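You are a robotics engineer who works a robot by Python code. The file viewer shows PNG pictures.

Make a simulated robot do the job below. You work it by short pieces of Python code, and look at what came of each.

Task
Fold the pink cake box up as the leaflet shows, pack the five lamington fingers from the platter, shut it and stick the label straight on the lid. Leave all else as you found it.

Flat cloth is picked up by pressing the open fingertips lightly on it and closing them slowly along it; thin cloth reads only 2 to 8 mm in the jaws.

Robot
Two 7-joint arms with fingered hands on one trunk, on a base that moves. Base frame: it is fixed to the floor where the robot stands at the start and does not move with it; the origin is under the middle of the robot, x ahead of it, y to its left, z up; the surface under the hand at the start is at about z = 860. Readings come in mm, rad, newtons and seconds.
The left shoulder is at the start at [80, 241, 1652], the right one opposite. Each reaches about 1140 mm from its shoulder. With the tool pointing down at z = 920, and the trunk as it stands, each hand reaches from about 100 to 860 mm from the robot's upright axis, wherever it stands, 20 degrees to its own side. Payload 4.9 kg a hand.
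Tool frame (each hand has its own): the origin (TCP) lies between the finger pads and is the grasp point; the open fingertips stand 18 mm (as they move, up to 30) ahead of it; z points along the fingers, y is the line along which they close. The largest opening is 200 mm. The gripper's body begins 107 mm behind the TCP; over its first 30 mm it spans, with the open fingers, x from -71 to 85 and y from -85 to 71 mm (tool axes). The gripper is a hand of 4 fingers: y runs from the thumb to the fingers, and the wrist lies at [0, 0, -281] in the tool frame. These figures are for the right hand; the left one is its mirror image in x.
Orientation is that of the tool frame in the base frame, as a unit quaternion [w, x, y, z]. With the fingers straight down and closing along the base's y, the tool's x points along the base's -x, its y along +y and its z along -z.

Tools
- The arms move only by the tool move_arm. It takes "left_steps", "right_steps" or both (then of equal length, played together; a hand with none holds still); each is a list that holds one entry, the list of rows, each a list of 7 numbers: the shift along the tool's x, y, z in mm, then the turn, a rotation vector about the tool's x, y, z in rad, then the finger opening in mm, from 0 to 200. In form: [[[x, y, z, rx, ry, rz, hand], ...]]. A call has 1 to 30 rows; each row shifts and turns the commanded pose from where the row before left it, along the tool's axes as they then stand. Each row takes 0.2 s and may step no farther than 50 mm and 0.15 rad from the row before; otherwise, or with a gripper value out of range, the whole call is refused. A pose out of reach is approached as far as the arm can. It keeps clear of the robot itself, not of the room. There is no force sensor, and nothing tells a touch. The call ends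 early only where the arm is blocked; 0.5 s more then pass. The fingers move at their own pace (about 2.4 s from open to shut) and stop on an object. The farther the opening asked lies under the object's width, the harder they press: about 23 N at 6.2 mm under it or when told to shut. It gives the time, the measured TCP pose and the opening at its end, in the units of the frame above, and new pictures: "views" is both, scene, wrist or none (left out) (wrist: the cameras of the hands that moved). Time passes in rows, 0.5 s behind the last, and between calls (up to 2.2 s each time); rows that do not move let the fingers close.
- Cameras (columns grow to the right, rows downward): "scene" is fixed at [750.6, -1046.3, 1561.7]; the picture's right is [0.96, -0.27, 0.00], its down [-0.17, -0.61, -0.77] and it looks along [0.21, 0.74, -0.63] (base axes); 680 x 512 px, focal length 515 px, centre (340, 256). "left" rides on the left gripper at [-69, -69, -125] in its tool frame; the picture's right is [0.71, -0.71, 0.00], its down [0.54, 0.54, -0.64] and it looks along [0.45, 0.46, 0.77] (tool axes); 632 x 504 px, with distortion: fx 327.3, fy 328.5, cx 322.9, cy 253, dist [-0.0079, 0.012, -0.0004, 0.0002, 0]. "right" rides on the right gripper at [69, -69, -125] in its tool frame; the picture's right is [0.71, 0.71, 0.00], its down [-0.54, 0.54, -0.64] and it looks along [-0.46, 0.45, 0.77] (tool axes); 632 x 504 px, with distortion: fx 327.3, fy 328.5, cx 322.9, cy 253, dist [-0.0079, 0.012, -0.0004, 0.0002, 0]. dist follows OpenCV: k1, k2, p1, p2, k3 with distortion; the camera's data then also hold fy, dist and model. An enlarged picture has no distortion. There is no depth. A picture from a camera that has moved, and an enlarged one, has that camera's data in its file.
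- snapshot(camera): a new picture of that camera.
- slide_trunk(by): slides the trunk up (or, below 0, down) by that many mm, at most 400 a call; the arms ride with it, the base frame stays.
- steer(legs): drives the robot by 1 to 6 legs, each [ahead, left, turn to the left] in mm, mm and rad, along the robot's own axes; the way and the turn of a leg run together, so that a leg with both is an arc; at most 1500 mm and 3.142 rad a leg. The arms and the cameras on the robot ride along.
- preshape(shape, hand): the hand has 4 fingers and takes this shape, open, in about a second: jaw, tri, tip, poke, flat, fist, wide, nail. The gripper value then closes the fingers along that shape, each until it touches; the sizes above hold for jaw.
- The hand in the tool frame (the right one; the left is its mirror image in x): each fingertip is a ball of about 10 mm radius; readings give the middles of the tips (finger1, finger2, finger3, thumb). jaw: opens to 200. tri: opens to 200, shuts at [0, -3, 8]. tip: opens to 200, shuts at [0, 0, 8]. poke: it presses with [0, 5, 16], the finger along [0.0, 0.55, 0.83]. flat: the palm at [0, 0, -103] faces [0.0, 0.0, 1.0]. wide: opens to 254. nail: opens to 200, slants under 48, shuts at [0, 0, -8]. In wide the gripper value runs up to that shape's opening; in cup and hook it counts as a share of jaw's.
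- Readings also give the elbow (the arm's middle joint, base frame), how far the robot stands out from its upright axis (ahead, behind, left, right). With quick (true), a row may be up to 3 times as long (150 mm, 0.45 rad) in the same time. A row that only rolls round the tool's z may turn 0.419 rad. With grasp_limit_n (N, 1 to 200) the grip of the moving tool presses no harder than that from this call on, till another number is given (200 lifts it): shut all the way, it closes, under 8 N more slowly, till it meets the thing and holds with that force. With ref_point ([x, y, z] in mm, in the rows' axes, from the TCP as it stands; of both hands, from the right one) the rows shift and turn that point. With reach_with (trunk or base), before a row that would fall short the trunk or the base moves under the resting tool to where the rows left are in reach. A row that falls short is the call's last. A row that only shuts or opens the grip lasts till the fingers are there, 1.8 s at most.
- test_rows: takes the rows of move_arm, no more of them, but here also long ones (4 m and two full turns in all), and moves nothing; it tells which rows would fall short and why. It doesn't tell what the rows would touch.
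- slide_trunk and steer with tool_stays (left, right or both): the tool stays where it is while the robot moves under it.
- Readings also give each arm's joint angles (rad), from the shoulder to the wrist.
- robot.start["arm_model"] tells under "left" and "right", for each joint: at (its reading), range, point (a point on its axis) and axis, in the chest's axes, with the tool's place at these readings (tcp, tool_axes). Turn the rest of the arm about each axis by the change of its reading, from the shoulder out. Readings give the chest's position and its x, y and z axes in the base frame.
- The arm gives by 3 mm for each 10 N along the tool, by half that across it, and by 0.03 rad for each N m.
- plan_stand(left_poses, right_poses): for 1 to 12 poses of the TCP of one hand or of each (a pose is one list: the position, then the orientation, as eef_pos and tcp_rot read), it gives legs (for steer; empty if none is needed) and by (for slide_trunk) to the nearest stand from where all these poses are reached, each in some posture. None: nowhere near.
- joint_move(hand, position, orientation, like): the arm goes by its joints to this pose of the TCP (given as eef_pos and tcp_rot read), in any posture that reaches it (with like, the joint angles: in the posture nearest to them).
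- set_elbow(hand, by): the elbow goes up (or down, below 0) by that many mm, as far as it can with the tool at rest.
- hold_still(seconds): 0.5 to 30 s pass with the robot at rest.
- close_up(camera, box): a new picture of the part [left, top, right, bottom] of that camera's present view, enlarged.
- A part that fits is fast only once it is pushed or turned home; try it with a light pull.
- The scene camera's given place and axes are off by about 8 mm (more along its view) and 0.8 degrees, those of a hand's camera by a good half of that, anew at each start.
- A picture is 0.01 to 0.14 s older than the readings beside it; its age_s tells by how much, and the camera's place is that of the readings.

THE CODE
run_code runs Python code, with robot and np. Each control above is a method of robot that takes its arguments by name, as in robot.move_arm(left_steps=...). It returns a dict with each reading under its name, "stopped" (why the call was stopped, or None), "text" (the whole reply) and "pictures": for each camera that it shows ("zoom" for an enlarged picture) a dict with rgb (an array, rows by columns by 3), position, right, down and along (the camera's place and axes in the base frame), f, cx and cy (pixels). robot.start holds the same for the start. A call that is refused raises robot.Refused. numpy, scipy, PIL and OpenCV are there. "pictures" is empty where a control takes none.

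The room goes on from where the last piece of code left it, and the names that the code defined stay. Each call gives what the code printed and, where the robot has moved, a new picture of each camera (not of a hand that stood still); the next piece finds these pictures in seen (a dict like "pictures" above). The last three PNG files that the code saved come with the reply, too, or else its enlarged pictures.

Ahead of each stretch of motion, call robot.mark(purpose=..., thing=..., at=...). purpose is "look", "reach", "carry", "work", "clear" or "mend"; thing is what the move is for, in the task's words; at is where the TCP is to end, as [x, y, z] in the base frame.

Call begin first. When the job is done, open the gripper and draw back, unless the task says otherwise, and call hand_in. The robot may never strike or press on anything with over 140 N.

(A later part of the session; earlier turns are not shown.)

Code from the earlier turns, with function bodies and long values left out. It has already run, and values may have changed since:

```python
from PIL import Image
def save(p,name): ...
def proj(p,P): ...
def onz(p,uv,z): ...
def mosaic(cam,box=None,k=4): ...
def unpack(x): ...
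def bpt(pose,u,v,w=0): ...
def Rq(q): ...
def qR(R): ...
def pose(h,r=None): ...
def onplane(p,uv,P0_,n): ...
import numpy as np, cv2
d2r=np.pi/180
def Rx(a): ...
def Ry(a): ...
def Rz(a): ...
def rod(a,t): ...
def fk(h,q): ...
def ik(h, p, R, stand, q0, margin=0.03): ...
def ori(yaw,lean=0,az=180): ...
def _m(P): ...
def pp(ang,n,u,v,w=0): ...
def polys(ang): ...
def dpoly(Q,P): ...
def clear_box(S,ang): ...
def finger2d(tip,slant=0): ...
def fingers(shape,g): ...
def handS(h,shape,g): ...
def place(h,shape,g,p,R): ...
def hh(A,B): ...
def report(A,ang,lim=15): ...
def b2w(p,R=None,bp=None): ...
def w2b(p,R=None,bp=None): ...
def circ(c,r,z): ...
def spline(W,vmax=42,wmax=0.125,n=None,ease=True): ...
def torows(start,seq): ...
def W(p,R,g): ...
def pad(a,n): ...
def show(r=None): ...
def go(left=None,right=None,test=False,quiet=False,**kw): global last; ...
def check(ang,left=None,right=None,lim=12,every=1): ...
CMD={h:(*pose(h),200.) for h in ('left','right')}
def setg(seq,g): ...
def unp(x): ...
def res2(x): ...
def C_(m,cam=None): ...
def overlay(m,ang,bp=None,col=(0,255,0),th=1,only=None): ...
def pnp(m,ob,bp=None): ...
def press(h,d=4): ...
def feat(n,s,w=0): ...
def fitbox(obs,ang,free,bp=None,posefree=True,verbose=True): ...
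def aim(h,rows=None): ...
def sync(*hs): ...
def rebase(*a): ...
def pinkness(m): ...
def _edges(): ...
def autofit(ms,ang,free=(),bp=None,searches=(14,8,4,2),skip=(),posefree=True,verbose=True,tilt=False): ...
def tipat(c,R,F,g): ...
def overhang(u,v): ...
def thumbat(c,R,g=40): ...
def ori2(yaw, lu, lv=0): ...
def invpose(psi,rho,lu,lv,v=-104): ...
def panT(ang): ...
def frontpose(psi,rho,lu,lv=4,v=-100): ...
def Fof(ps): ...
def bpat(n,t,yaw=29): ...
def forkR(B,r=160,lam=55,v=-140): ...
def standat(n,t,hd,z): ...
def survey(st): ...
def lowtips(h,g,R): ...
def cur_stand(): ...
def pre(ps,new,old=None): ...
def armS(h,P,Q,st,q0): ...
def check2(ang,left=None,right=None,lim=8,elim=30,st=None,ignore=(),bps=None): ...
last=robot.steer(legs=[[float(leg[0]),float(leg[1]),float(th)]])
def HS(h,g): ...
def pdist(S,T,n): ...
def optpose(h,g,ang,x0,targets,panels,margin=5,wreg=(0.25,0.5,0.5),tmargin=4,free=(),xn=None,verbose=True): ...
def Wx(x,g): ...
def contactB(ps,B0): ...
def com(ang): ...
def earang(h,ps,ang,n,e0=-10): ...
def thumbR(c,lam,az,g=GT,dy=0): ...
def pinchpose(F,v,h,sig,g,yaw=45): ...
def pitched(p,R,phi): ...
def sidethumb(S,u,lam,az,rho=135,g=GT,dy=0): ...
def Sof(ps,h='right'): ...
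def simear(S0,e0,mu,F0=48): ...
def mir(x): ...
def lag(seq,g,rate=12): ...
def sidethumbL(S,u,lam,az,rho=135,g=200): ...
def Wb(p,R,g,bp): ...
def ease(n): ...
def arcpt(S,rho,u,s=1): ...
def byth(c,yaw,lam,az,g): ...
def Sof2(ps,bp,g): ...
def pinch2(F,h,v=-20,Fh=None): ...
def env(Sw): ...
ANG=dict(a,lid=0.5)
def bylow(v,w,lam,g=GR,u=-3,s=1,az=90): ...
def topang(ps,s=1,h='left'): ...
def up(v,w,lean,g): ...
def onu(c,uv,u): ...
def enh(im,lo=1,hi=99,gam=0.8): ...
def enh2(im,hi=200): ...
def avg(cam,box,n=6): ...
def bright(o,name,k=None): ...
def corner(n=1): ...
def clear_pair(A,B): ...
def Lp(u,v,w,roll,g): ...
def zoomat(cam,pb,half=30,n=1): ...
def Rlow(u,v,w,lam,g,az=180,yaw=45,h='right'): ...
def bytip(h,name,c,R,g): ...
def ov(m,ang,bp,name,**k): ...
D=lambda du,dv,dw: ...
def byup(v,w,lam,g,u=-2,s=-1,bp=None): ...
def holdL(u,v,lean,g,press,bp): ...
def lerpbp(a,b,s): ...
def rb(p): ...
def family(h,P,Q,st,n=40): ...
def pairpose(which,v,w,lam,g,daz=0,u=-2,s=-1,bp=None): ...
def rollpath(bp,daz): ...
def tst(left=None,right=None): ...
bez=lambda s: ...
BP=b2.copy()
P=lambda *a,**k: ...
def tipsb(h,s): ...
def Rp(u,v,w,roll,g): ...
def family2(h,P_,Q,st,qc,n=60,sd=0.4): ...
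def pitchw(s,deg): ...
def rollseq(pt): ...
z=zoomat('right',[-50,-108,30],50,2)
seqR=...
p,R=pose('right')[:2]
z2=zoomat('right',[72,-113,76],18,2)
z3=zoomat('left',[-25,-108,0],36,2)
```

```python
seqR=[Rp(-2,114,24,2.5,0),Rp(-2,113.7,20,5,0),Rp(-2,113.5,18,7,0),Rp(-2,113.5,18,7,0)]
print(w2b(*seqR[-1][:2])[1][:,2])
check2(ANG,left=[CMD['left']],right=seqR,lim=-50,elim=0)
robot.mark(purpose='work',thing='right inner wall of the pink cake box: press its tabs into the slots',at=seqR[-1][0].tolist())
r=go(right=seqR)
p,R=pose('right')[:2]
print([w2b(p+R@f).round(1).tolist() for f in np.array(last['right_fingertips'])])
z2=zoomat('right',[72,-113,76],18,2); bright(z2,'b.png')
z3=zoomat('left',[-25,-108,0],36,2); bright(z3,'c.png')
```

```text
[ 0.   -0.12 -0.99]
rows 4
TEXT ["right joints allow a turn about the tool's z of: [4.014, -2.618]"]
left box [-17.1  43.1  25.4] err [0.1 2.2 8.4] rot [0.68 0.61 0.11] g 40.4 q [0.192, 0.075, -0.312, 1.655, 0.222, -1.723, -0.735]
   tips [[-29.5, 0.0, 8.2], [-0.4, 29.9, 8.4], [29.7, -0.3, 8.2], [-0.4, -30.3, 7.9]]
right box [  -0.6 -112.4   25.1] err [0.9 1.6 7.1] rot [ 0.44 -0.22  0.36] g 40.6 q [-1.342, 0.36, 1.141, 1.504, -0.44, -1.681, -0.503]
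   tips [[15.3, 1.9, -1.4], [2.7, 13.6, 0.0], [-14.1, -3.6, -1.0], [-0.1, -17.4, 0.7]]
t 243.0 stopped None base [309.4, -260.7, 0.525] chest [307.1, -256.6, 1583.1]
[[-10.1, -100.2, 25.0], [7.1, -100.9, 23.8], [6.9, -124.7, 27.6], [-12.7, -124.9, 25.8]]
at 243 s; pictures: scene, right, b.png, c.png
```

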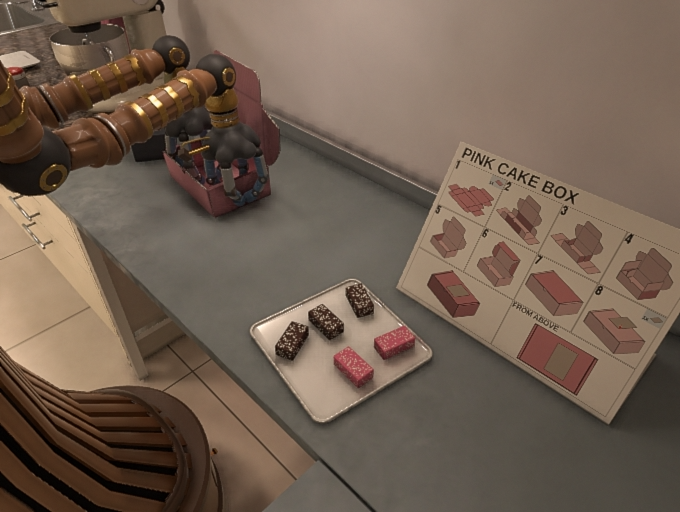

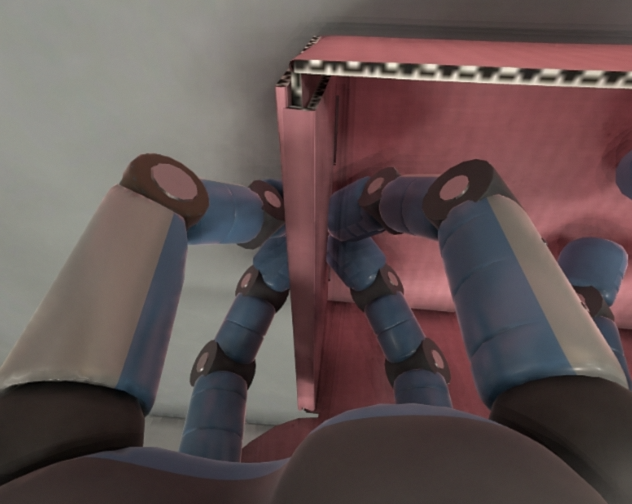

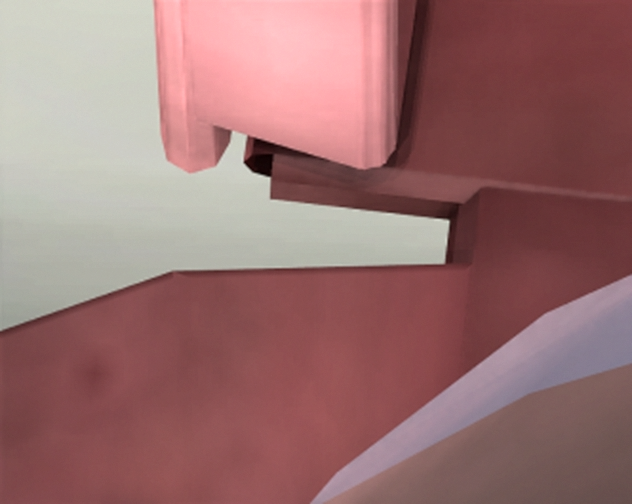

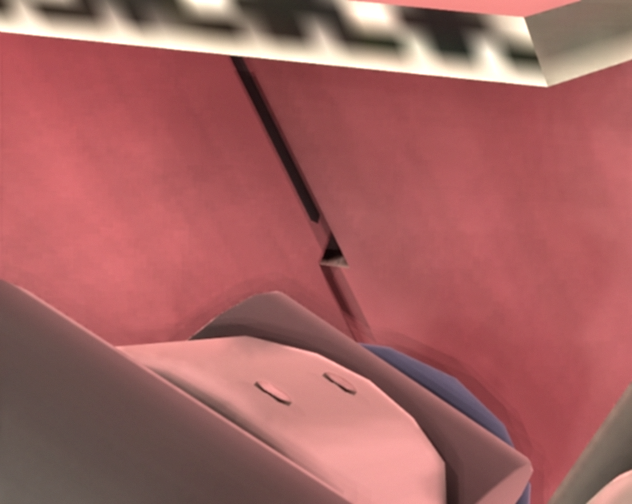

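```python
o=b2w(np.array([0,1.5,0])); BP[0],BP[1]=o[0],o[1]
ANG.update(oR=90,sR=81,iR=99)
wr=[Rp(-2,114.5,26,6,34),Rp(-2,114.5,50,3,40),Rp(-2,114,82,1,40),Rp(-2,109,103,0,40),Rp(-2,92,106,0,40),Rp(-2,88,98,0,40)]
seqR=[Rp(-2,114.5,22,7,26),wr[0]]+spline(wr,vmax=30,n=8)
check2(ANG,left=[CMD['left']],right=seqR,lim=2,elim=0,ignore=('l:base','l:F'))
print(tst(None,seqR))
robot.mark(purpose='reach',thing='top of the right side wall of the pink cake box',at=seqR[-1][0].tolist())
r=go(right=seqR)
p,R=pose('right')[:2]
print([w2b(p+R@f).round(1).tolist() for f in np.array(last['right_fingertips'])])
z=zoomat('right',[-10,-108,76],85,1); bright(z,'a.png')
im=np.array(Image.open('a.png'))
for f in np.array(last['right_fingertips']):
    c=p+R@f; x,y=proj(z,c); rr=10*z['f']/((c-z['position'])@z['along']); cv2.circle(im,(int(x),int(y)),int(rr),(255,255,0),1)
for v in (105,110,115):
    a=proj(z,b2w(np.array([-73,-v,76.]))); b=proj(z,b2w(np.array([73,-v,76.]))); cv2.line(im,tuple(map(int,a)),tuple(map(int,b)),(0,255,0),1)
Image.fromarray(im).save('a.png')
z3=zoomat('left',[-25,-108,0],36,2); bright(z3,'c.png')
```

```text
0 L table:-3.7/tip3 | R base:1.6/tip1 eBR:-1.6/f3_2 eFR:-1.6/f4_2 oR:-4.6/f4_2 iR:-0.8/f1_2
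1 L table:-3.7/tip3 | R eBR:1.6/f3_2 eFR:1.6/f4_2 oR:-1.4/f3_2
2 L table:-3.7/tip3 | R oR:-0.5/f3_2
3 L table:-3.7/tip3 | R oR:1.3/f4_2
4 L table:-3.7/tip3
5 L table:-3.7/tip3
6 L table:-3.7/tip3
7 L table:-3.7/tip3
8 L table:-3.7/tip3
9 L table:-3.7/tip3
rows 10
every row is in reach
TEXT ["right joints allow a turn about the tool's z of: [4.189, -2.618]"]
left box [-16.6  40.9  24.5] err [0.8 1.8 7.5] rot [0.68 0.61 0.11] g 41.4 q [0.192, 0.073, -0.312, 1.658, 0.22, -1.723, -0.735]
   tips [[-29.5, 0.0, 8.2], [-0.4, 29.9, 8.4], [29.7, -0.3, 8.2], [-0.4, -30.3, 7.9]]
right box [ -1.4 -88.1  97.8] err [ 0.5  0.2 -0.2] rot [ 0.09 -0.13  0.37] g 40.0 q [-1.368, 0.403, 1.169, 1.67, -0.38, -1.815, -0.56]
   tips [[29.0, -0.6, 7.3], [0.4, 28.6, 8.0], [-29.2, -0.5, 7.5], [0.2, -29.4, 9.0]]
t 246.1 stopped None base [309.4, -260.7, 0.525] chest [307.6, -256.0, 1583.4]
[[-22.5, -68.1, 90.5], [18.4, -67.4, 89.9], [19.0, -108.9, 90.4], [-22.2, -108.9, 88.8]]
at 246 s; pictures: scene, right, a.png, c.png
```

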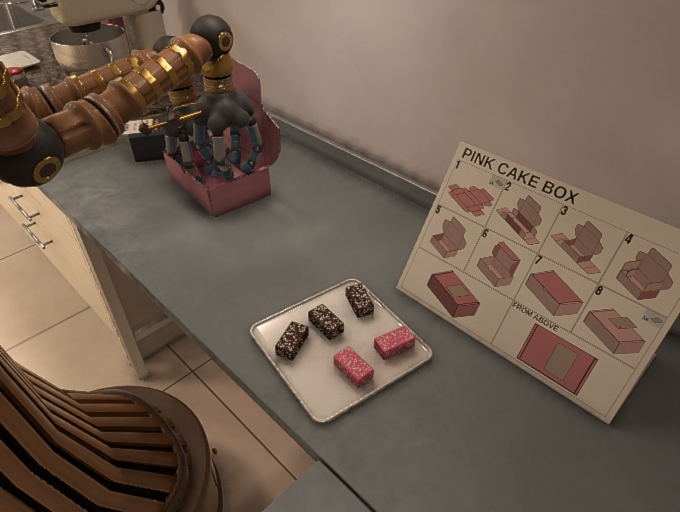

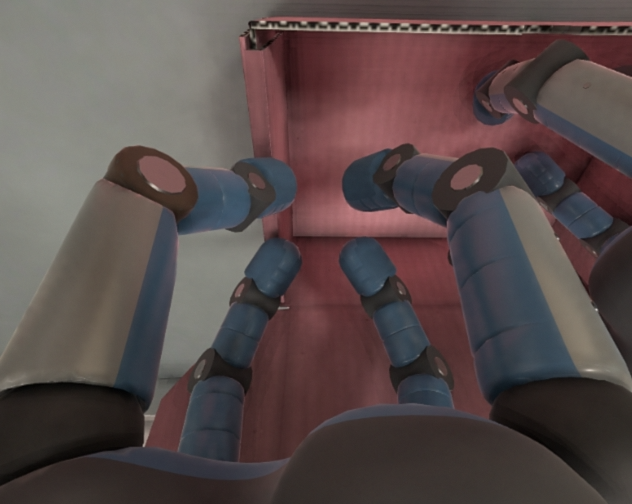

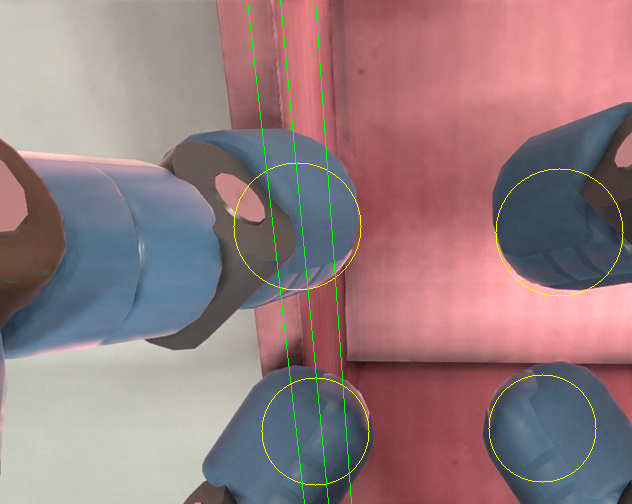

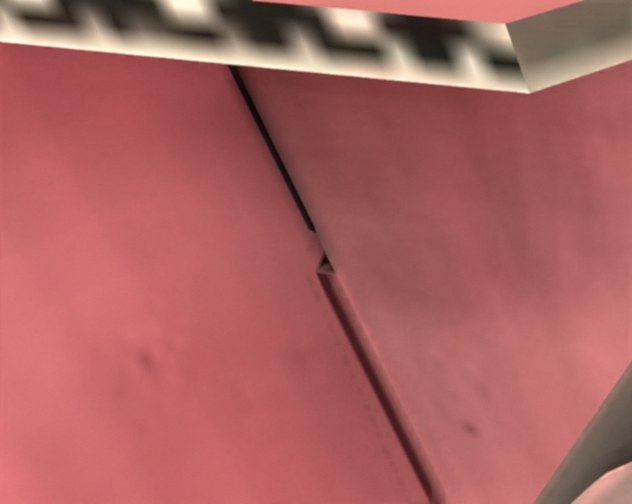

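```python
seqR=[Rp(-2,90.5,95,0,40),Rp(-2,90.7,89,0,40),Rp(-2,90.7,85.5,0,40),Rp(-2,90.7,85,0,40)]
robot.mark(purpose='work',thing='top of the right side wall: press its tabs home',at=seqR[-1][0].tolist())
r=go(right=seqR)
p,R=pose('right')[:2]
print([w2b(p+R@f).round(1).tolist() for f in np.array(last['right_fingertips'])])
z2=zoomat('right',[72,-113,76],18,2); bright(z2,'b.png')
z3=zoomat('left',[-25,-108,0],36,2); bright(z3,'c.png')
mp=mosaic('scene',[240,265,445,430],5); save(mp,'a.png')
```

```text
TEXT ["right joints allow a turn about the tool's z of: [4.189, -2.618]"]
left box [-16.7  41.   24.5] err [0.7 1.8 7.5] rot [0.68 0.6  0.01] g 41.4 q [0.19, 0.077, -0.312, 1.651, 0.222, -1.721, -0.735]
   tips [[-29.5, 0.0, 8.2], [-0.4, 29.9, 8.4], [29.7, -0.3, 8.2], [-0.4, -30.3, 7.9]]
right box [ -1.7 -90.1  95.1] err [ 0.   0.6 10.1] rot [-0.58 -0.01  0.26] g 40.0 q [-1.358, 0.403, 1.161, 1.655, -0.387, -1.81, -0.559]
   tips [[29.0, -0.6, 7.3], [0.4, 28.6, 8.0], [-26.9, 1.5, 7.0], [0.3, -27.1, 7.2]]
t 247.4 stopped None base [309.4, -260.7, 0.525] chest [306.9, -257.1, 1582.9]
[[-22.8, -70.2, 87.7], [18.1, -69.6, 86.9], [18.4, -108.1, 88.2], [-21.0, -109.3, 88.2]]
at 247 s; pictures: scene, right, b.png, c.png, a.png
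```

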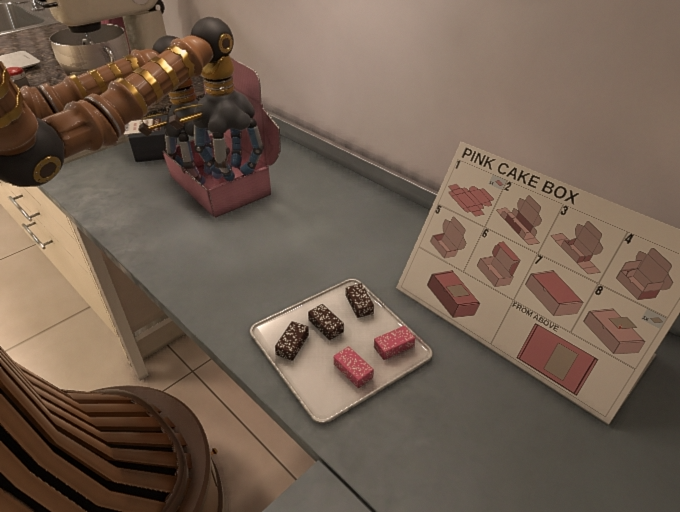

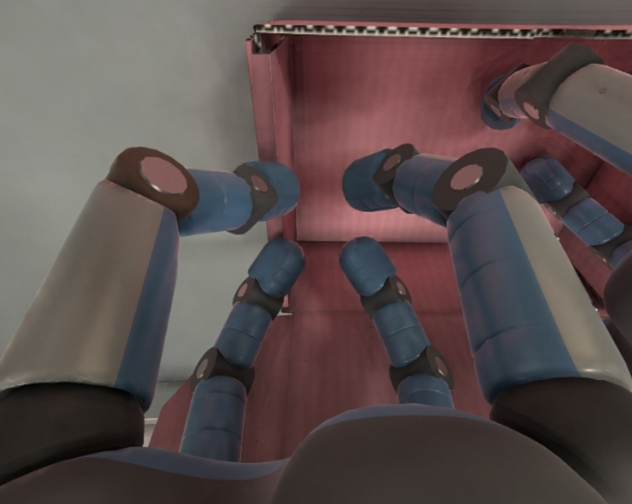

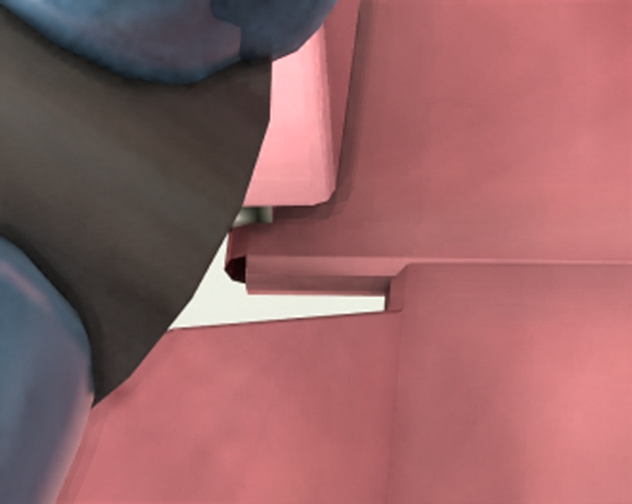

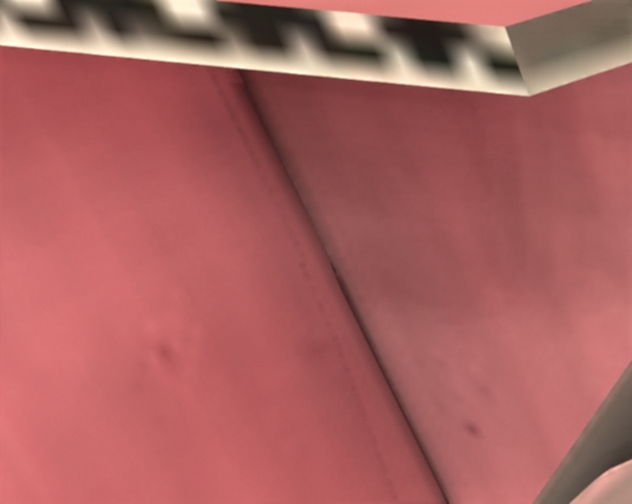

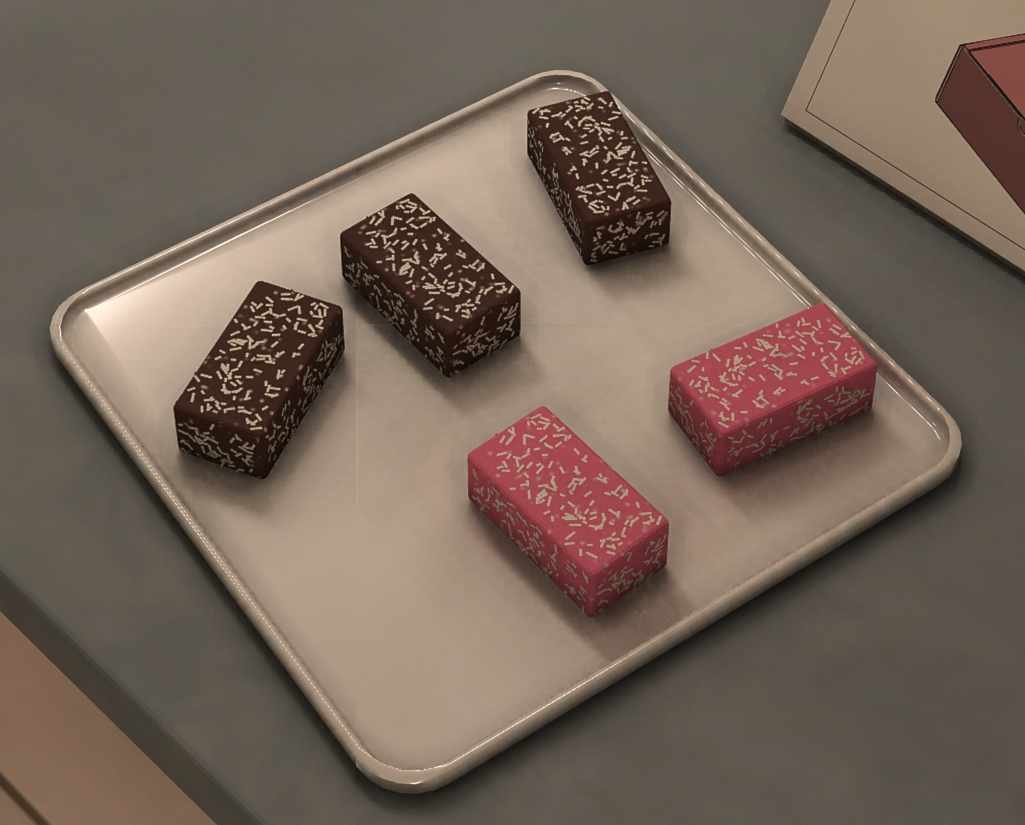

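```python
from scipy.optimize import least_squares
ANG.update(sR=90,iR=90,sL=90,iL=90)
OB={'A':([(258,281),(343,306),(265,428),(175,404)],{2:(263,480),3:(178,452),1:(344,350)}),
'B':([(412,192),(521,289),(446,333),(341,233)],{2:(447,378),1:(521,335),3:(343,277)}),
'C':([(528,110),(607,90),(671,205),(588,224)],{3:(589,266),2:(669,245),0:(528,153)}),
'D':([(670,368),(822,302),(878,364),(721,428)],{3:(720,477),2:(872,408),0:(668,412)}),
'E':([(543,405),(670,521),(594,570),(468,452)],{2:(591,618),1:(667,568),3:(469,500)})}
Z0=864
CAKE={}
for k,(top,bot) in OB.items():
    T=np.array([onz(mp,uv,Z0+32) for uv in top]); e=T[1]-T[0]; th0=np.arctan2(e[1],e[0])
    def corners(x):
        cx,cy,th,a,b,h=x; Rr_=Rz(th/d2r); return [np.array([cx,cy,Z0+h])+Rr_@[sx*a/2,sy*b/2,0] for sx,sy in ((-1,1),(1,1),(1,-1),(-1,-1))]
    def f(x):
        C=corners(x); return np.concatenate([proj(mp,C[i])-top[i] for i in range(4)]+[proj(mp,C[i]-[0,0,x[5]])-uv for i,uv in bot.items()])
    s=least_squares(f,[*T[:,:2].mean(0),th0,50,50,32]); x=s.x.copy()
    if x[3]<x[4]: x[2]+=np.pi/2; x[3],x[4]=x[4],x[3]
    x[2]=(x[2]/d2r+90)%180-90; CAKE[k]=x; print(k,x,np.abs(s.fun).max().round(1))
S,N=place('right','nail',40,np.zeros(3),np.eye(3))
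for s,n in zip(S,N):
    if n.startswith(('f1','tip','f2')): print(n,s)
for g in (0,20,40,60,80):
    S,N=place('right','jaw',g,np.zeros(3),np.eye(3)); print(g,[S[N.index(n)][[0,2]].round().tolist() for n in ('f1_0','f1_1','f1_2','tip1')])
```

```text
A [ 832.06 -444.34   51.89   62.6    33.1    24.55] 4.3
B [ 899.93 -416.44  -66.75   63.07   33.37   23.62] 1.1
C [ 975.21 -379.54  -86.08   65.3    32.55   22.21] 1.6
D [1002.37 -496.55   13.13   63.41   32.79   23.71] 3.4
E [ 918.21 -528.54  -66.02   63.29   32.49   24.81] 2.0
f1_0 [  55.    0. -111.   14.]
f1_0 [  63.9    0.  -101.4   14. ]
f1_0 [ 72.8   0.  -91.8  14. ]
f1_0 [ 81.7   0.  -82.2  14. ]
f1_0 [ 90.6   0.  -72.6  14. ]
f1_1 [ 99.5   0.  -63.   13. ]
f1_1 [108.1   0.  -52.   13. ]
f1_1 [116.7   0.  -41.   13. ]
f1_2 [125.3   0.  -30.   12. ]
f1_2 [131.87   0.   -24.33  12.  ]
f1_2 [138.43   0.   -18.67  12.  ]
tip1 [145.    0.  -13.   10.5]
f2_0 [   0.   55. -111.   14.]
f2_0 [  0.    59.76 -98.69  14.  ]
f2_0 [  0.    64.52 -86.38  14.  ]
f2_0 [  0.    69.28 -74.06  14.  ]
f2_0 [  0.    74.03 -61.75  14.  ]
f2_1 [  0.    78.79 -49.44  13.  ]
f2_1 [  0.    70.97 -38.23  13.  ]
f2_1 [  0.    63.15 -27.02  13.  ]
f2_2 [  0.    55.33 -15.82  12.  ]
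f2_2 [  0.    46.88 -13.21  12.  ]
f2_2 [  0.    38.44 -10.61  12.  ]
tip2 [ 0.  30.  -8.  10.5]
tip3 [-145.     0.   -13.    10.5]
tip4 [  0.  -30.   -8.   10.5]
0 [[55.0, -111.0], [35.0, -48.0], [7.0, -18.0], [10.0, 8.0]]
20 [[55.0, -111.0], [47.0, -45.0], [17.0, -18.0], [20.0, 8.0]]
40 [[55.0, -111.0], [58.0, -45.0], [27.0, -18.0], [30.0, 8.0]]
60 [[55.0, -111.0], [67.0, -46.0], [37.0, -18.0], [40.0, 8.0]]
80 [[55.0, -111.0], [75.0, -48.0], [47.0, -18.0], [50.0, 8.0]]
at 247 s; pictures: none, as the robot has not moved
```

```python
YB=BP[2]/d2r
def pickR(k,along):
    th=CAKE[k][2]; tgt=YB+(0 if along=='u' else 90); d=(tgt-th+50)%180-50
    return YB+45-d
for k,a in (('E','v'),('D','v'),('A','u'),('B','u'),('C','u')): print(k,round(pickR(k,a)))
print(ori(45,0,0),w2b(*CMD['right'][:2])[1])
c=CAKE['E']; RE=ori(pickR('E','v'),0,0)
wr=[CMD['right'],Rp(-4,96,112,0,44),Rp(-25,190,135,0,60),W([c[0]-35,c[1]+130,985],RE,72),W([c[0],c[1],945],RE,72)]
seqR=spline(wr,vmax=47)
Rw=ori(-135,35,90); pinchpt=np.array([81.5,149,174]); ax=Rw[:,2]
wl=[CMD['left'],holdL(-11,40,10,36,-22,BP),Wb([-10,48,105],ori(-55,12,90),32,BP),Wb([-5,140,165],ori(-90,24,90),32,BP),Wb([35,205,225],ori(-120,33,90),32,BP),Wb(pinchpt-ax*95,Rw,32,BP)]
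seqL=spline(wl,n=len(seqR)); print(len(seqR))
check2(ANG,left=seqL,right=seqR,lim=8,elim=25)
print(tst(seqL,seqR))
```

```text
E 69
D -32
A 97
B -22
C -41
[[-0.71  0.71  0.  ]
 [ 0.71  0.71  0.  ]
 [ 0.    0.   -1.  ]] [[-0.71  0.71  0.  ]
 [ 0.71  0.71  0.  ]
 [ 0.    0.   -1.  ]]
37
0 L base:1.6/tip3 sL:5.7/f4_0 iL:5.6/f4_0 table:3.6/tip3
14 R wall:12/f3_1
15 R wall:-24/f3_1
16 R wall:-60/f3_1
17 R wall:-97/f3_1
18 R wall:-135/f3_1 ik:14
19 R wall:-173/f3_1 ik:48
20 R wall:-211/f3_1 ik:81
21 R wall:-249/f3_1 ik:116
22 R wall:-287/f3_1 ik:150
23 R wall:-324/f3_1 ik:184
24 R wall:-361/f3_1 ik:217
25 R wall:-398/f3_1 ik:249
26 R wall:-433/f3_1 ik:280
27 R wall:-467/f3_1 ik:310
28 R wall:-500/f3_1 ik:339
29 R wall:-532/f3_1 ik:365
30 R wall:-561/f3_1 ik:390
31 R wall:-589/f3_1 ik:412
32 R wall:-615/f3_1 ik:432
33 R wall:-632/f3_1 ik:444
34 R wall:-637/f3_1 ik:448
35 R wall:-639/f3_1 ik:451
36 R wall:-640/f3_1 ik:453
rows 37
right hand would fall short: row 16, 17, 18, 19, 20, 21, 22, 23, 24, 25, 26, 27, 28, 29, 30 (row 16: the arm is stretched; short by 80.0 mm and 0.017 rad; no clear posture reaches the last pose from here; with reach_with the robot
at 247 s; pictures: scene
```

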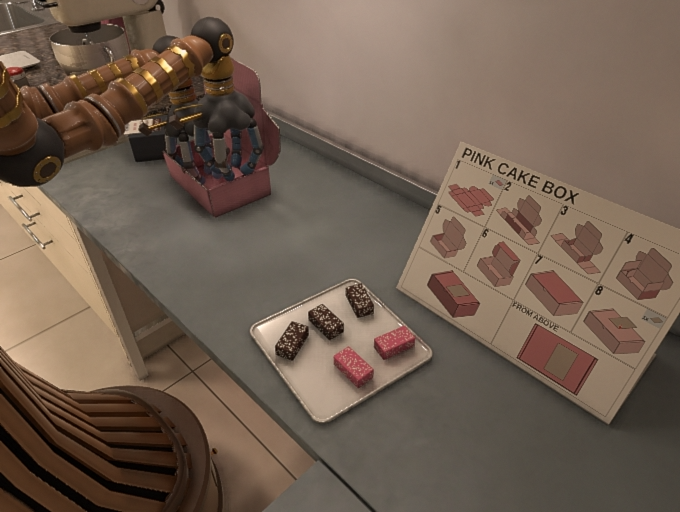

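```python
def Ww(p,R,g): return (np.array(p,float),R,g)
wr=[CMD['right'],Rp(-4,96,112,0,44),Rp(-25,190,135,0,60),Ww([c[0]-30,c[1]+110,985],RE,72),Ww([c[0],c[1],945],RE,72)]
seqR=spline(wr,vmax=47)
seqL=spline(wl,n=len(seqR)); print(len(seqR))
check2(ANG,left=seqL,right=seqR,lim=8,elim=25)
print(tst(seqL,seqR))
st=cur_stand()+(last['chest position'][2],)
for k,a in (('E','v'),('D','v'),('A','u'),('B','u'),('C','u')):
    cc=CAKE[k]; fam=family2('right',np.array([cc[0],cc[1],886.]),ori(pickR(k,a),0,0),st,[0,0.2,0,1.4,0,-1.6,-1],n=14,sd=0.5)
    print(k,rb([cc[0],cc[1],0])[:2],[x[[1,3,4,6,8,9]].round(2).tolist() for x in fam[::4]])
```

```text
16
rows 16
every row is in reach
E [ 392.58 -536.91] [[-249.81, 0.88, -0.06, 1.8, -1.75, -1.45], [-256.25, 0.5, -0.06, 1.8, -1.75, -1.42], [-259.55, 0.32, -0.06, 1.8, -1.75, -1.41], [-274.06, -0.18, -0.09, 1.8, -1.75, -1.36]]
D [ 481.44 -551.41] [[-251.42, -0.22, 0.2, 1.6, -1.71, 0.25], [-266.78, -0.03, 0.16, 1.6, -1.72, 0.31], [-317.44, 1.14, 0.13, 1.6, -1.72, 0.49], [-642.81, 1.2, 1.47, 1.6, 0.62, -1.49]]
A [ 360.23 -420.87] [[-146.82, 1.09, -0.3, 2.0, -1.72, -1.9], [-226.15, 0.27, -0.28, 2.0, -1.73, -1.65], [-253.37, 0.03, -0.31, 2.0, -1.72, -1.57], [-355.41, -0.56, -0.46, 2.0, -1.66, -1.29]]
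B [ 432.94 -430.75] [[-205.33, 1.09, -0.14, 1.87, -1.75, 0.32], [-236.94, 0.43, -0.12, 1.87, -1.75, 0.42], [-245.14, 0.25, -0.13, 1.87, -1.75, 0.44], [-292.31, -0.45, -0.19, 1.87, -1.74, 0.58]]
C [ 516.58 -436.55] [[-135.58, -0.84, 0.42, 1.68, -1.64, 0.39], [-258.2, 0.0, 0.06, 1.68, -1.74, 0.79], [-268.03, 0.5, 0.05, 1.68, -1.74, 0.82]]
at 247 s; pictures: scene
```

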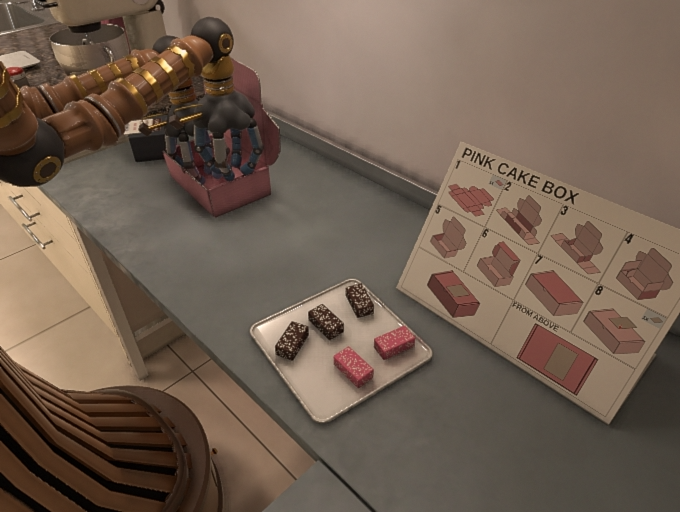

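```python
def go2(left=None,right=None,**kw):
    r=go(left=left,right=right,**kw)
    if 'out of reach' in last['text'] or last['stopped']:
        print('!!! SHORT',last['stopped'])
        for h,s in (('left',left),('right',right)):
            if s: p,R=pose(h)[:2]; CMD[h]=(p,R,CMD[h][2])
        return False
    return True
robot.mark(purpose='reach',thing='first pink lamington finger on the platter',at=seqR[-1][0].tolist())
go2(left=seqL,right=seqR)
mr=mosaic('right',None,2); save(mr,'a.png')
```

```text
TEXT ["left joints allow a turn about the tool's z of: [0.873, -5.236]", "right joints allow a turn about the tool's z of: [5.934, -1.396]"]
left box [ 82.5 203.4 251.5] err [ 0.9  0.3 -0.3] rot [-0.11  0.19 -0.2 ] g 32.9 q [0.941, 0.688, -0.962, 1.501, 1.215, -1.831, -2.18]
   tips [[-25.2, 0.4, 7.5], [-0.2, 25.7, 7.7], [24.9, 0.5, 8.9], [-0.5, -26.6, 8.5]]
right box [-111.3 -651.    82.3] err [ 2.4 -0.4 -0.8] rot [ 0.07 -0.25  0.29] g 71.2 q [-1.122, 0.08, 1.951, 1.92, -0.073, -1.885, -1.539]
   tips [[44.8, -0.2, 8.0], [-0.2, 44.6, 7.9], [-45.3, -0.1, 8.6], [-0.5, -44.8, 9.3]]
t 251.7 stopped None base [309.4, -260.7, 0.525] chest [310.1, -255.4, 1582.7]
at 252 s; pictures: scene, right, left, a.png
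```

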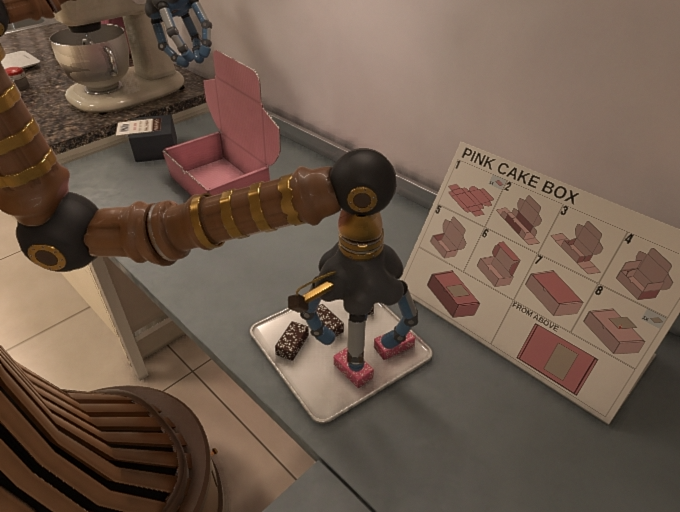

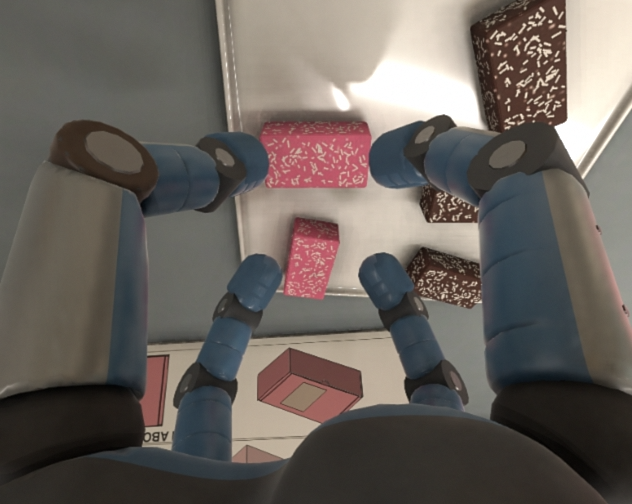

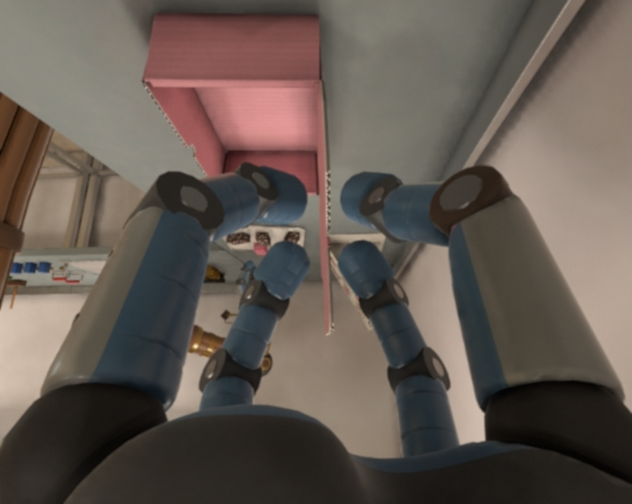

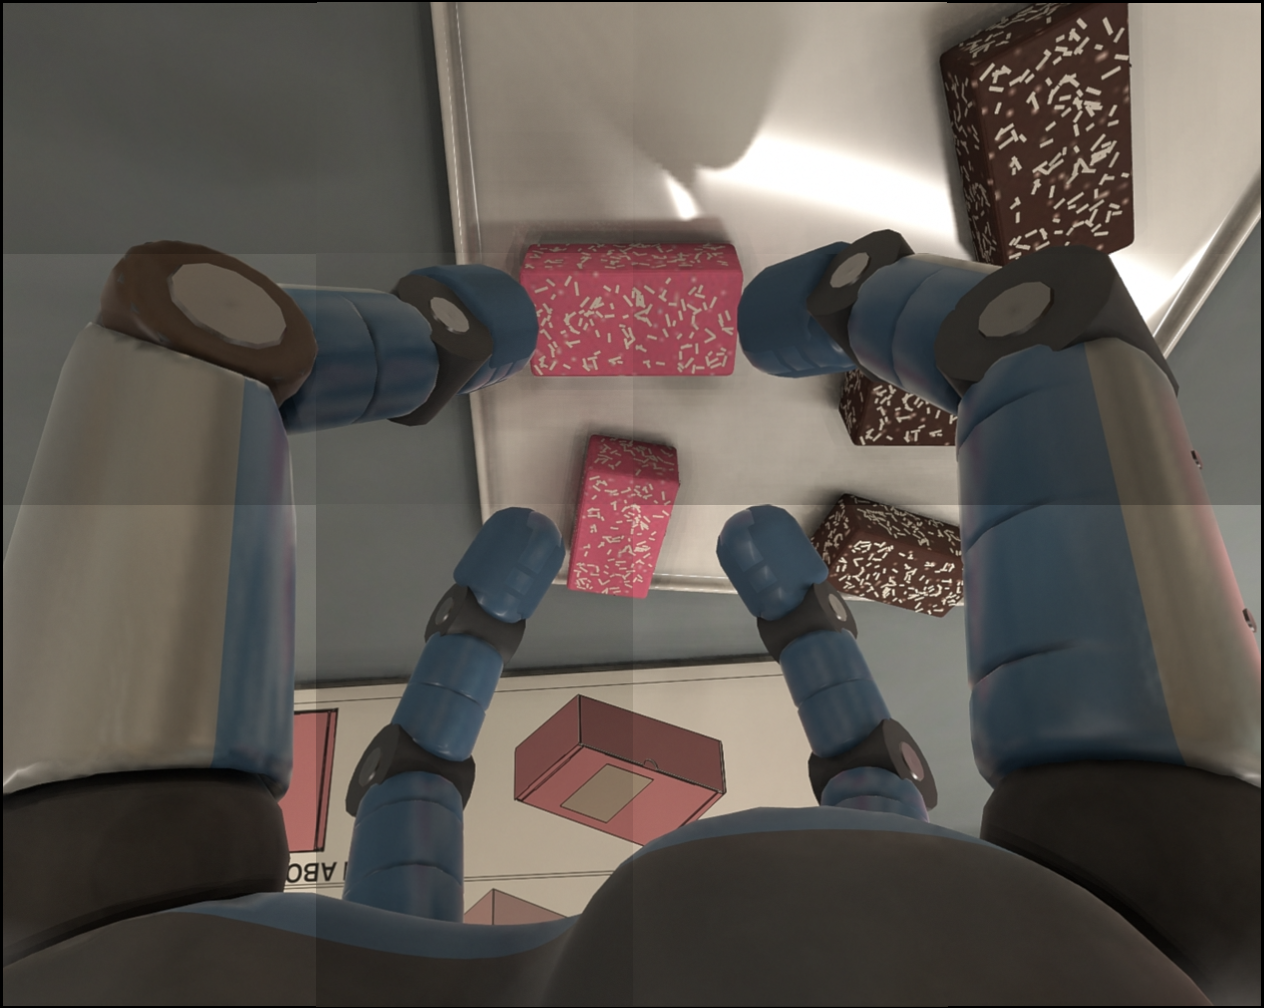

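```python
keys='ABCDE'
def cornersC(x,L,Wd,H,z0):
    Rr_=Rz(x[2]); return [np.array([x[0],x[1],z0+h])+Rr_@[sx*L/2,sy*Wd/2,0] for h in (H,0) for sx,sy in ((-1,1),(1,1),(1,-1),(-1,-1))]
obs=[]
for k,(top,bot) in OB.items():
    for uv in top: obs.append((k,mp,uv,'t',1.0))
    for uv in bot.values(): obs.append((k,mp,uv,'b',1.0))
for k,lst in {'E':[((519,271),'t'),((742,268),'t'),((735,376),'t'),((531,376),'t'),((527,244),'b'),((735,243),'b')],
 'D':[((679,482),'t'),((568,592),'t'),((646,598),'t'),((590,435),'b'),((675,446),'b')],'C':[((830,582),'t'),((944,617),'t'),((847,493),'b')],'A':[((941,55),'b'),((1134,243),'t')],'B':[((856,446),'t')]}.items():
    for uv,t in lst: obs.append((k,mr,uv,t,1.0))
idx=[]
for k,m,uv,t,w in obs:
    C=cornersC(CAKE[k],64,33.5,24,864); c_=range(4) if t=='t' else range(4,8)
    idx.append(min(c_,key=lambda i:np.linalg.norm(proj(m,C[i])-uv)))
def f(x):
    o=[]
    for (k,m,uv,t,w),i in zip(obs,idx):
        j=keys.index(k); C=cornersC(x[4+3*j:7+3*j],*x[:4]); d=(C[i]-m['position'])@m['along']
        o.append((proj(m,C[i]+(x[19:22] if m is mp else 0))-uv)*d/m['f'])
    return np.r_[np.concatenate(o),x[19:22]*0.3]
s=least_squares(f,np.r_[64,33.5,24,864,np.concatenate([CAKE[k][:3] for k in keys]),0,0,0]); x=s.x
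print(x[:4],x[19:],np.abs(s.fun).max(),s.fun.std())
CK={k:x[4+3*j:7+3*j].copy() for j,k in enumerate(keys)}; DIM=x[:4].copy()
for k in keys: print(k,CK[k],CK[k]-CAKE[k][:3])
def drawC(m,CK_,name,z0=None):
    im=m['rgb'].copy()
    for k,c in CK_.items():
        C=[tuple(np.round(proj(m,p)).astype(int)) for p in cornersC(c,*DIM[:3],DIM[3] if z0 is None else z0)]
        for a,b in [(0,1),(1,2),(2,3),(3,0),(4,5),(5,6),(6,7),(7,4),(0,4),(1,5),(2,6),(3,7)]: cv2.line(im,C[a],C[b],(0,255,0),1)
    Image.fromarray(im).save(name)
drawC(mr,CK,'a.png')
for uv in [(52,330),(555,72),(962,440),(410,792)]: print(onz(mp,uv,868))
```

```text
[ 62.98  32.47  23.31 861.88] [6.47 5.54 7.68] 4.542080059031194 0.828446920341564
A [ 825.14 -454.36   51.78] [ -6.92 -10.02  -0.1 ]
B [ 892.27 -426.98  -66.79] [ -7.66 -10.53  -0.04]
C [ 966.17 -390.96  -86.14] [ -9.04 -11.42  -0.06]
D [ 994.06 -506.55   13.62] [ -8.31 -10.     0.49]
E [ 910.82 -537.6   -65.72] [-7.4  -9.06  0.3 ]
[ 764.64 -394.85  868.  ]
[ 978.96 -310.44  868.  ]
[1060.36 -530.16  868.  ]
[ 843.38 -612.07  868.  ]
at 252 s; pictures: a.png
```

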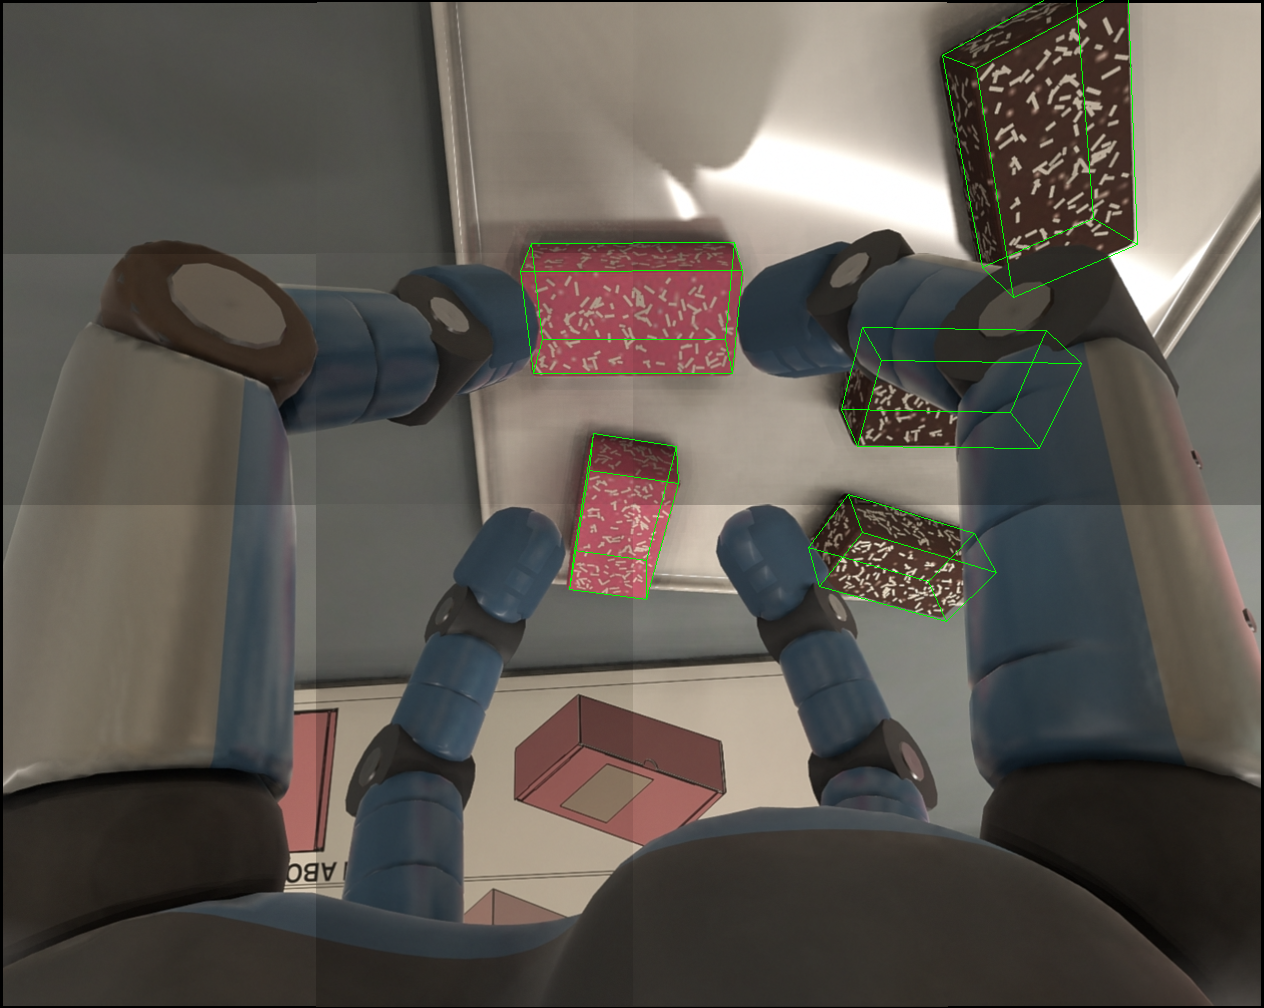

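```python
mpc,mrc=C_(mp),C_(mr); print(mpc['position']-mp['position'],mrc['position']-mr['position'])
obs=[(k,mpc if m is mp else mrc,uv,t,w) for k,m,uv,t,w in obs]
def f(x):
    o=[]
    for (k,m,uv,t,w),i in zip(obs,idx):
        j=keys.index(k); C=cornersC(x[4+3*j:7+3*j],*x[:4]); d=(C[i]-m['position'])@m['along']
        o.append((proj(m,C[i]+(x[19:22] if m is mpc else 0))-uv)*d/m['f'])
    return np.r_[np.concatenate(o),x[19:22]*0.6]
s=least_squares(f,x,loss='soft_l1'); x=s.x
print(x[:4],x[19:],np.abs(s.fun).max(),s.fun.std())
CK={k:x[4+3*j:7+3*j].copy() for j,k in enumerate(keys)}; DIM=x[:4].copy()
for k in keys: print(k,CK[k])
PL=np.array([onz(mpc,uv,DIM[3]+5) for uv in [(40,325),(565,58),(978,440),(400,812)]]); print(PL)
for k in keys:
    c=CK[k]; Rr_=Rz(c[2]); out=[]
    for sx in (-1,1):
        for sy in (-1,1):
            t=np.r_[c[:2],0]+Rr_@[sx*31,sy*31,0]
            dr=min(abs(np.cross(np.r_[(PL[(i+1)%4]-PL[i])[:2],0],np.r_[(t-PL[i])[:2],0])[2])/np.linalg.norm((PL[(i+1)%4]-PL[i])[:2]) for i in range(4))
            dc=min(np.linalg.norm(np.maximum(np.abs((Rz(-CK[j][2])@(t-np.r_[CK[j][:2],0]))[:2])-[32,17],0))-10 for j in keys if j!=k)
            out.append((round(dr),round(dc)))
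    print(k,out)
```

```text
[-0.62  8.37 -3.7 ] [-0.63  1.16  0.22]
[ 62.27  32.34  23.02 866.03] [ 1.01 -0.27 -0.02] 5.307820202468891 0.7628328683411978
A [ 825.65 -453.34   51.64]
B [ 891.97 -426.49  -66.53]
C [ 965.23 -391.35  -85.87]
D [ 992.8  -504.88   13.56]
E [ 910.44 -535.29  -65.78]
[[ 756.29 -403.39  871.03]
 [ 975.57 -318.81  871.03]
 [1055.5  -540.23  871.03]
 [ 833.37 -624.07  871.03]]
A [(39, 44), (6, 86), (83, 3), (29, 33)]
B [(41, 8), (38, 30), (92, 21), (82, 15)]
C [(25, 36), (4, 94), (73, 15), (13, 54)]
D [(28, 24), (74, 36), (20, 86), (13, 45)]
E [(68, 49), (89, 22), (23, 75), (27, 16)]
at 252 s; pictures: none, as the robot has not moved
```

```python
CAKE={k:np.r_[CK[k],DIM[:3]] for k in keys}
c=CK['E']; RE=ori(pickR('E','v'),0,0); ZG=890.5
seqR=spline([CMD['right'],Ww([c[0],c[1],915],RE,67),Ww([c[0],c[1],ZG],RE,66)],n=4)
seqR+=[Ww([c[0],c[1],ZG],RE,66)]
robot.mark(purpose='reach',thing='first pink lamington finger on the platter',at=seqR[-1][0].tolist())
go2(right=seqR[:-1],quiet=True)
s0=robot.snapshot(camera='right')['pictures']['right']; save(s0,'a.png')
go2(right=[Ww([c[0],c[1],ZG],RE,0)],grasp_limit_n=4)
ms=mosaic('scene',[150,45,300,225],4); ml=mosaic('left',[130,0,350,345],3)
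a2,b2=autofit([ms,ml],dict(ANG),free=('F','B'),bp=BP.copy(),searches=(8,4,2))
print(w2b(np.r_[b2[:2],b2[3]]),(b2[2]-BP[2])/d2r)
ov(ms,a2,b2,'b.png'); ov(ml,a2,b2,'c.png')
```

```text
TEXT ["right joints allow a turn about the tool's z of: [5.934, -1.396]"]
TEXT ["right joints allow a turn about the tool's z of: [5.934, -1.396]"]
left box [ 82.  203.1 251.2] err [ 0.6 -0.1 -0.6] rot [-0.13  0.22 -0.09] g 32.9 q [0.942, 0.686, -0.962, 1.504, 1.213, -1.831, -2.178]
   tips [[-25.2, 0.4, 7.5], [-0.2, 25.7, 7.7], [24.9, 0.5, 8.9], [-0.5, -26.6, 8.5]]
right box [-120.9 -654.8   26.7] err [ 3.  -1.  -1.9] rot [ 0.07 -0.25  0.04] g 50.2 q [-1.105, 0.159, 2.025, 1.822, -0.141, -1.745, -1.635]
   tips [[33.4, -1.3, 7.8], [-2.3, 34.2, 8.3], [-32.8, 1.2, 8.2], [-0.6, -35.0, 7.3]]
t 254.0 stopped None base [309.4, -260.7, 0.525] chest [310.5, -255.5, 1582.7]
shift [-2.   -2.5  -0.79] pose [752.86 107.91] 23.44 {'F': (86.1, 0.3), 'B': (88.1, 0.1)} n [145, 59] rms 0.45 camerr [[-0.   -0.   -0.  ]
 [-0.69  1.05  2.06]]
[-2.85 -1.46  0.  ] -0.791791830133894
at 254 s; pictures: scene, right, a.png, b.png, c.png
```

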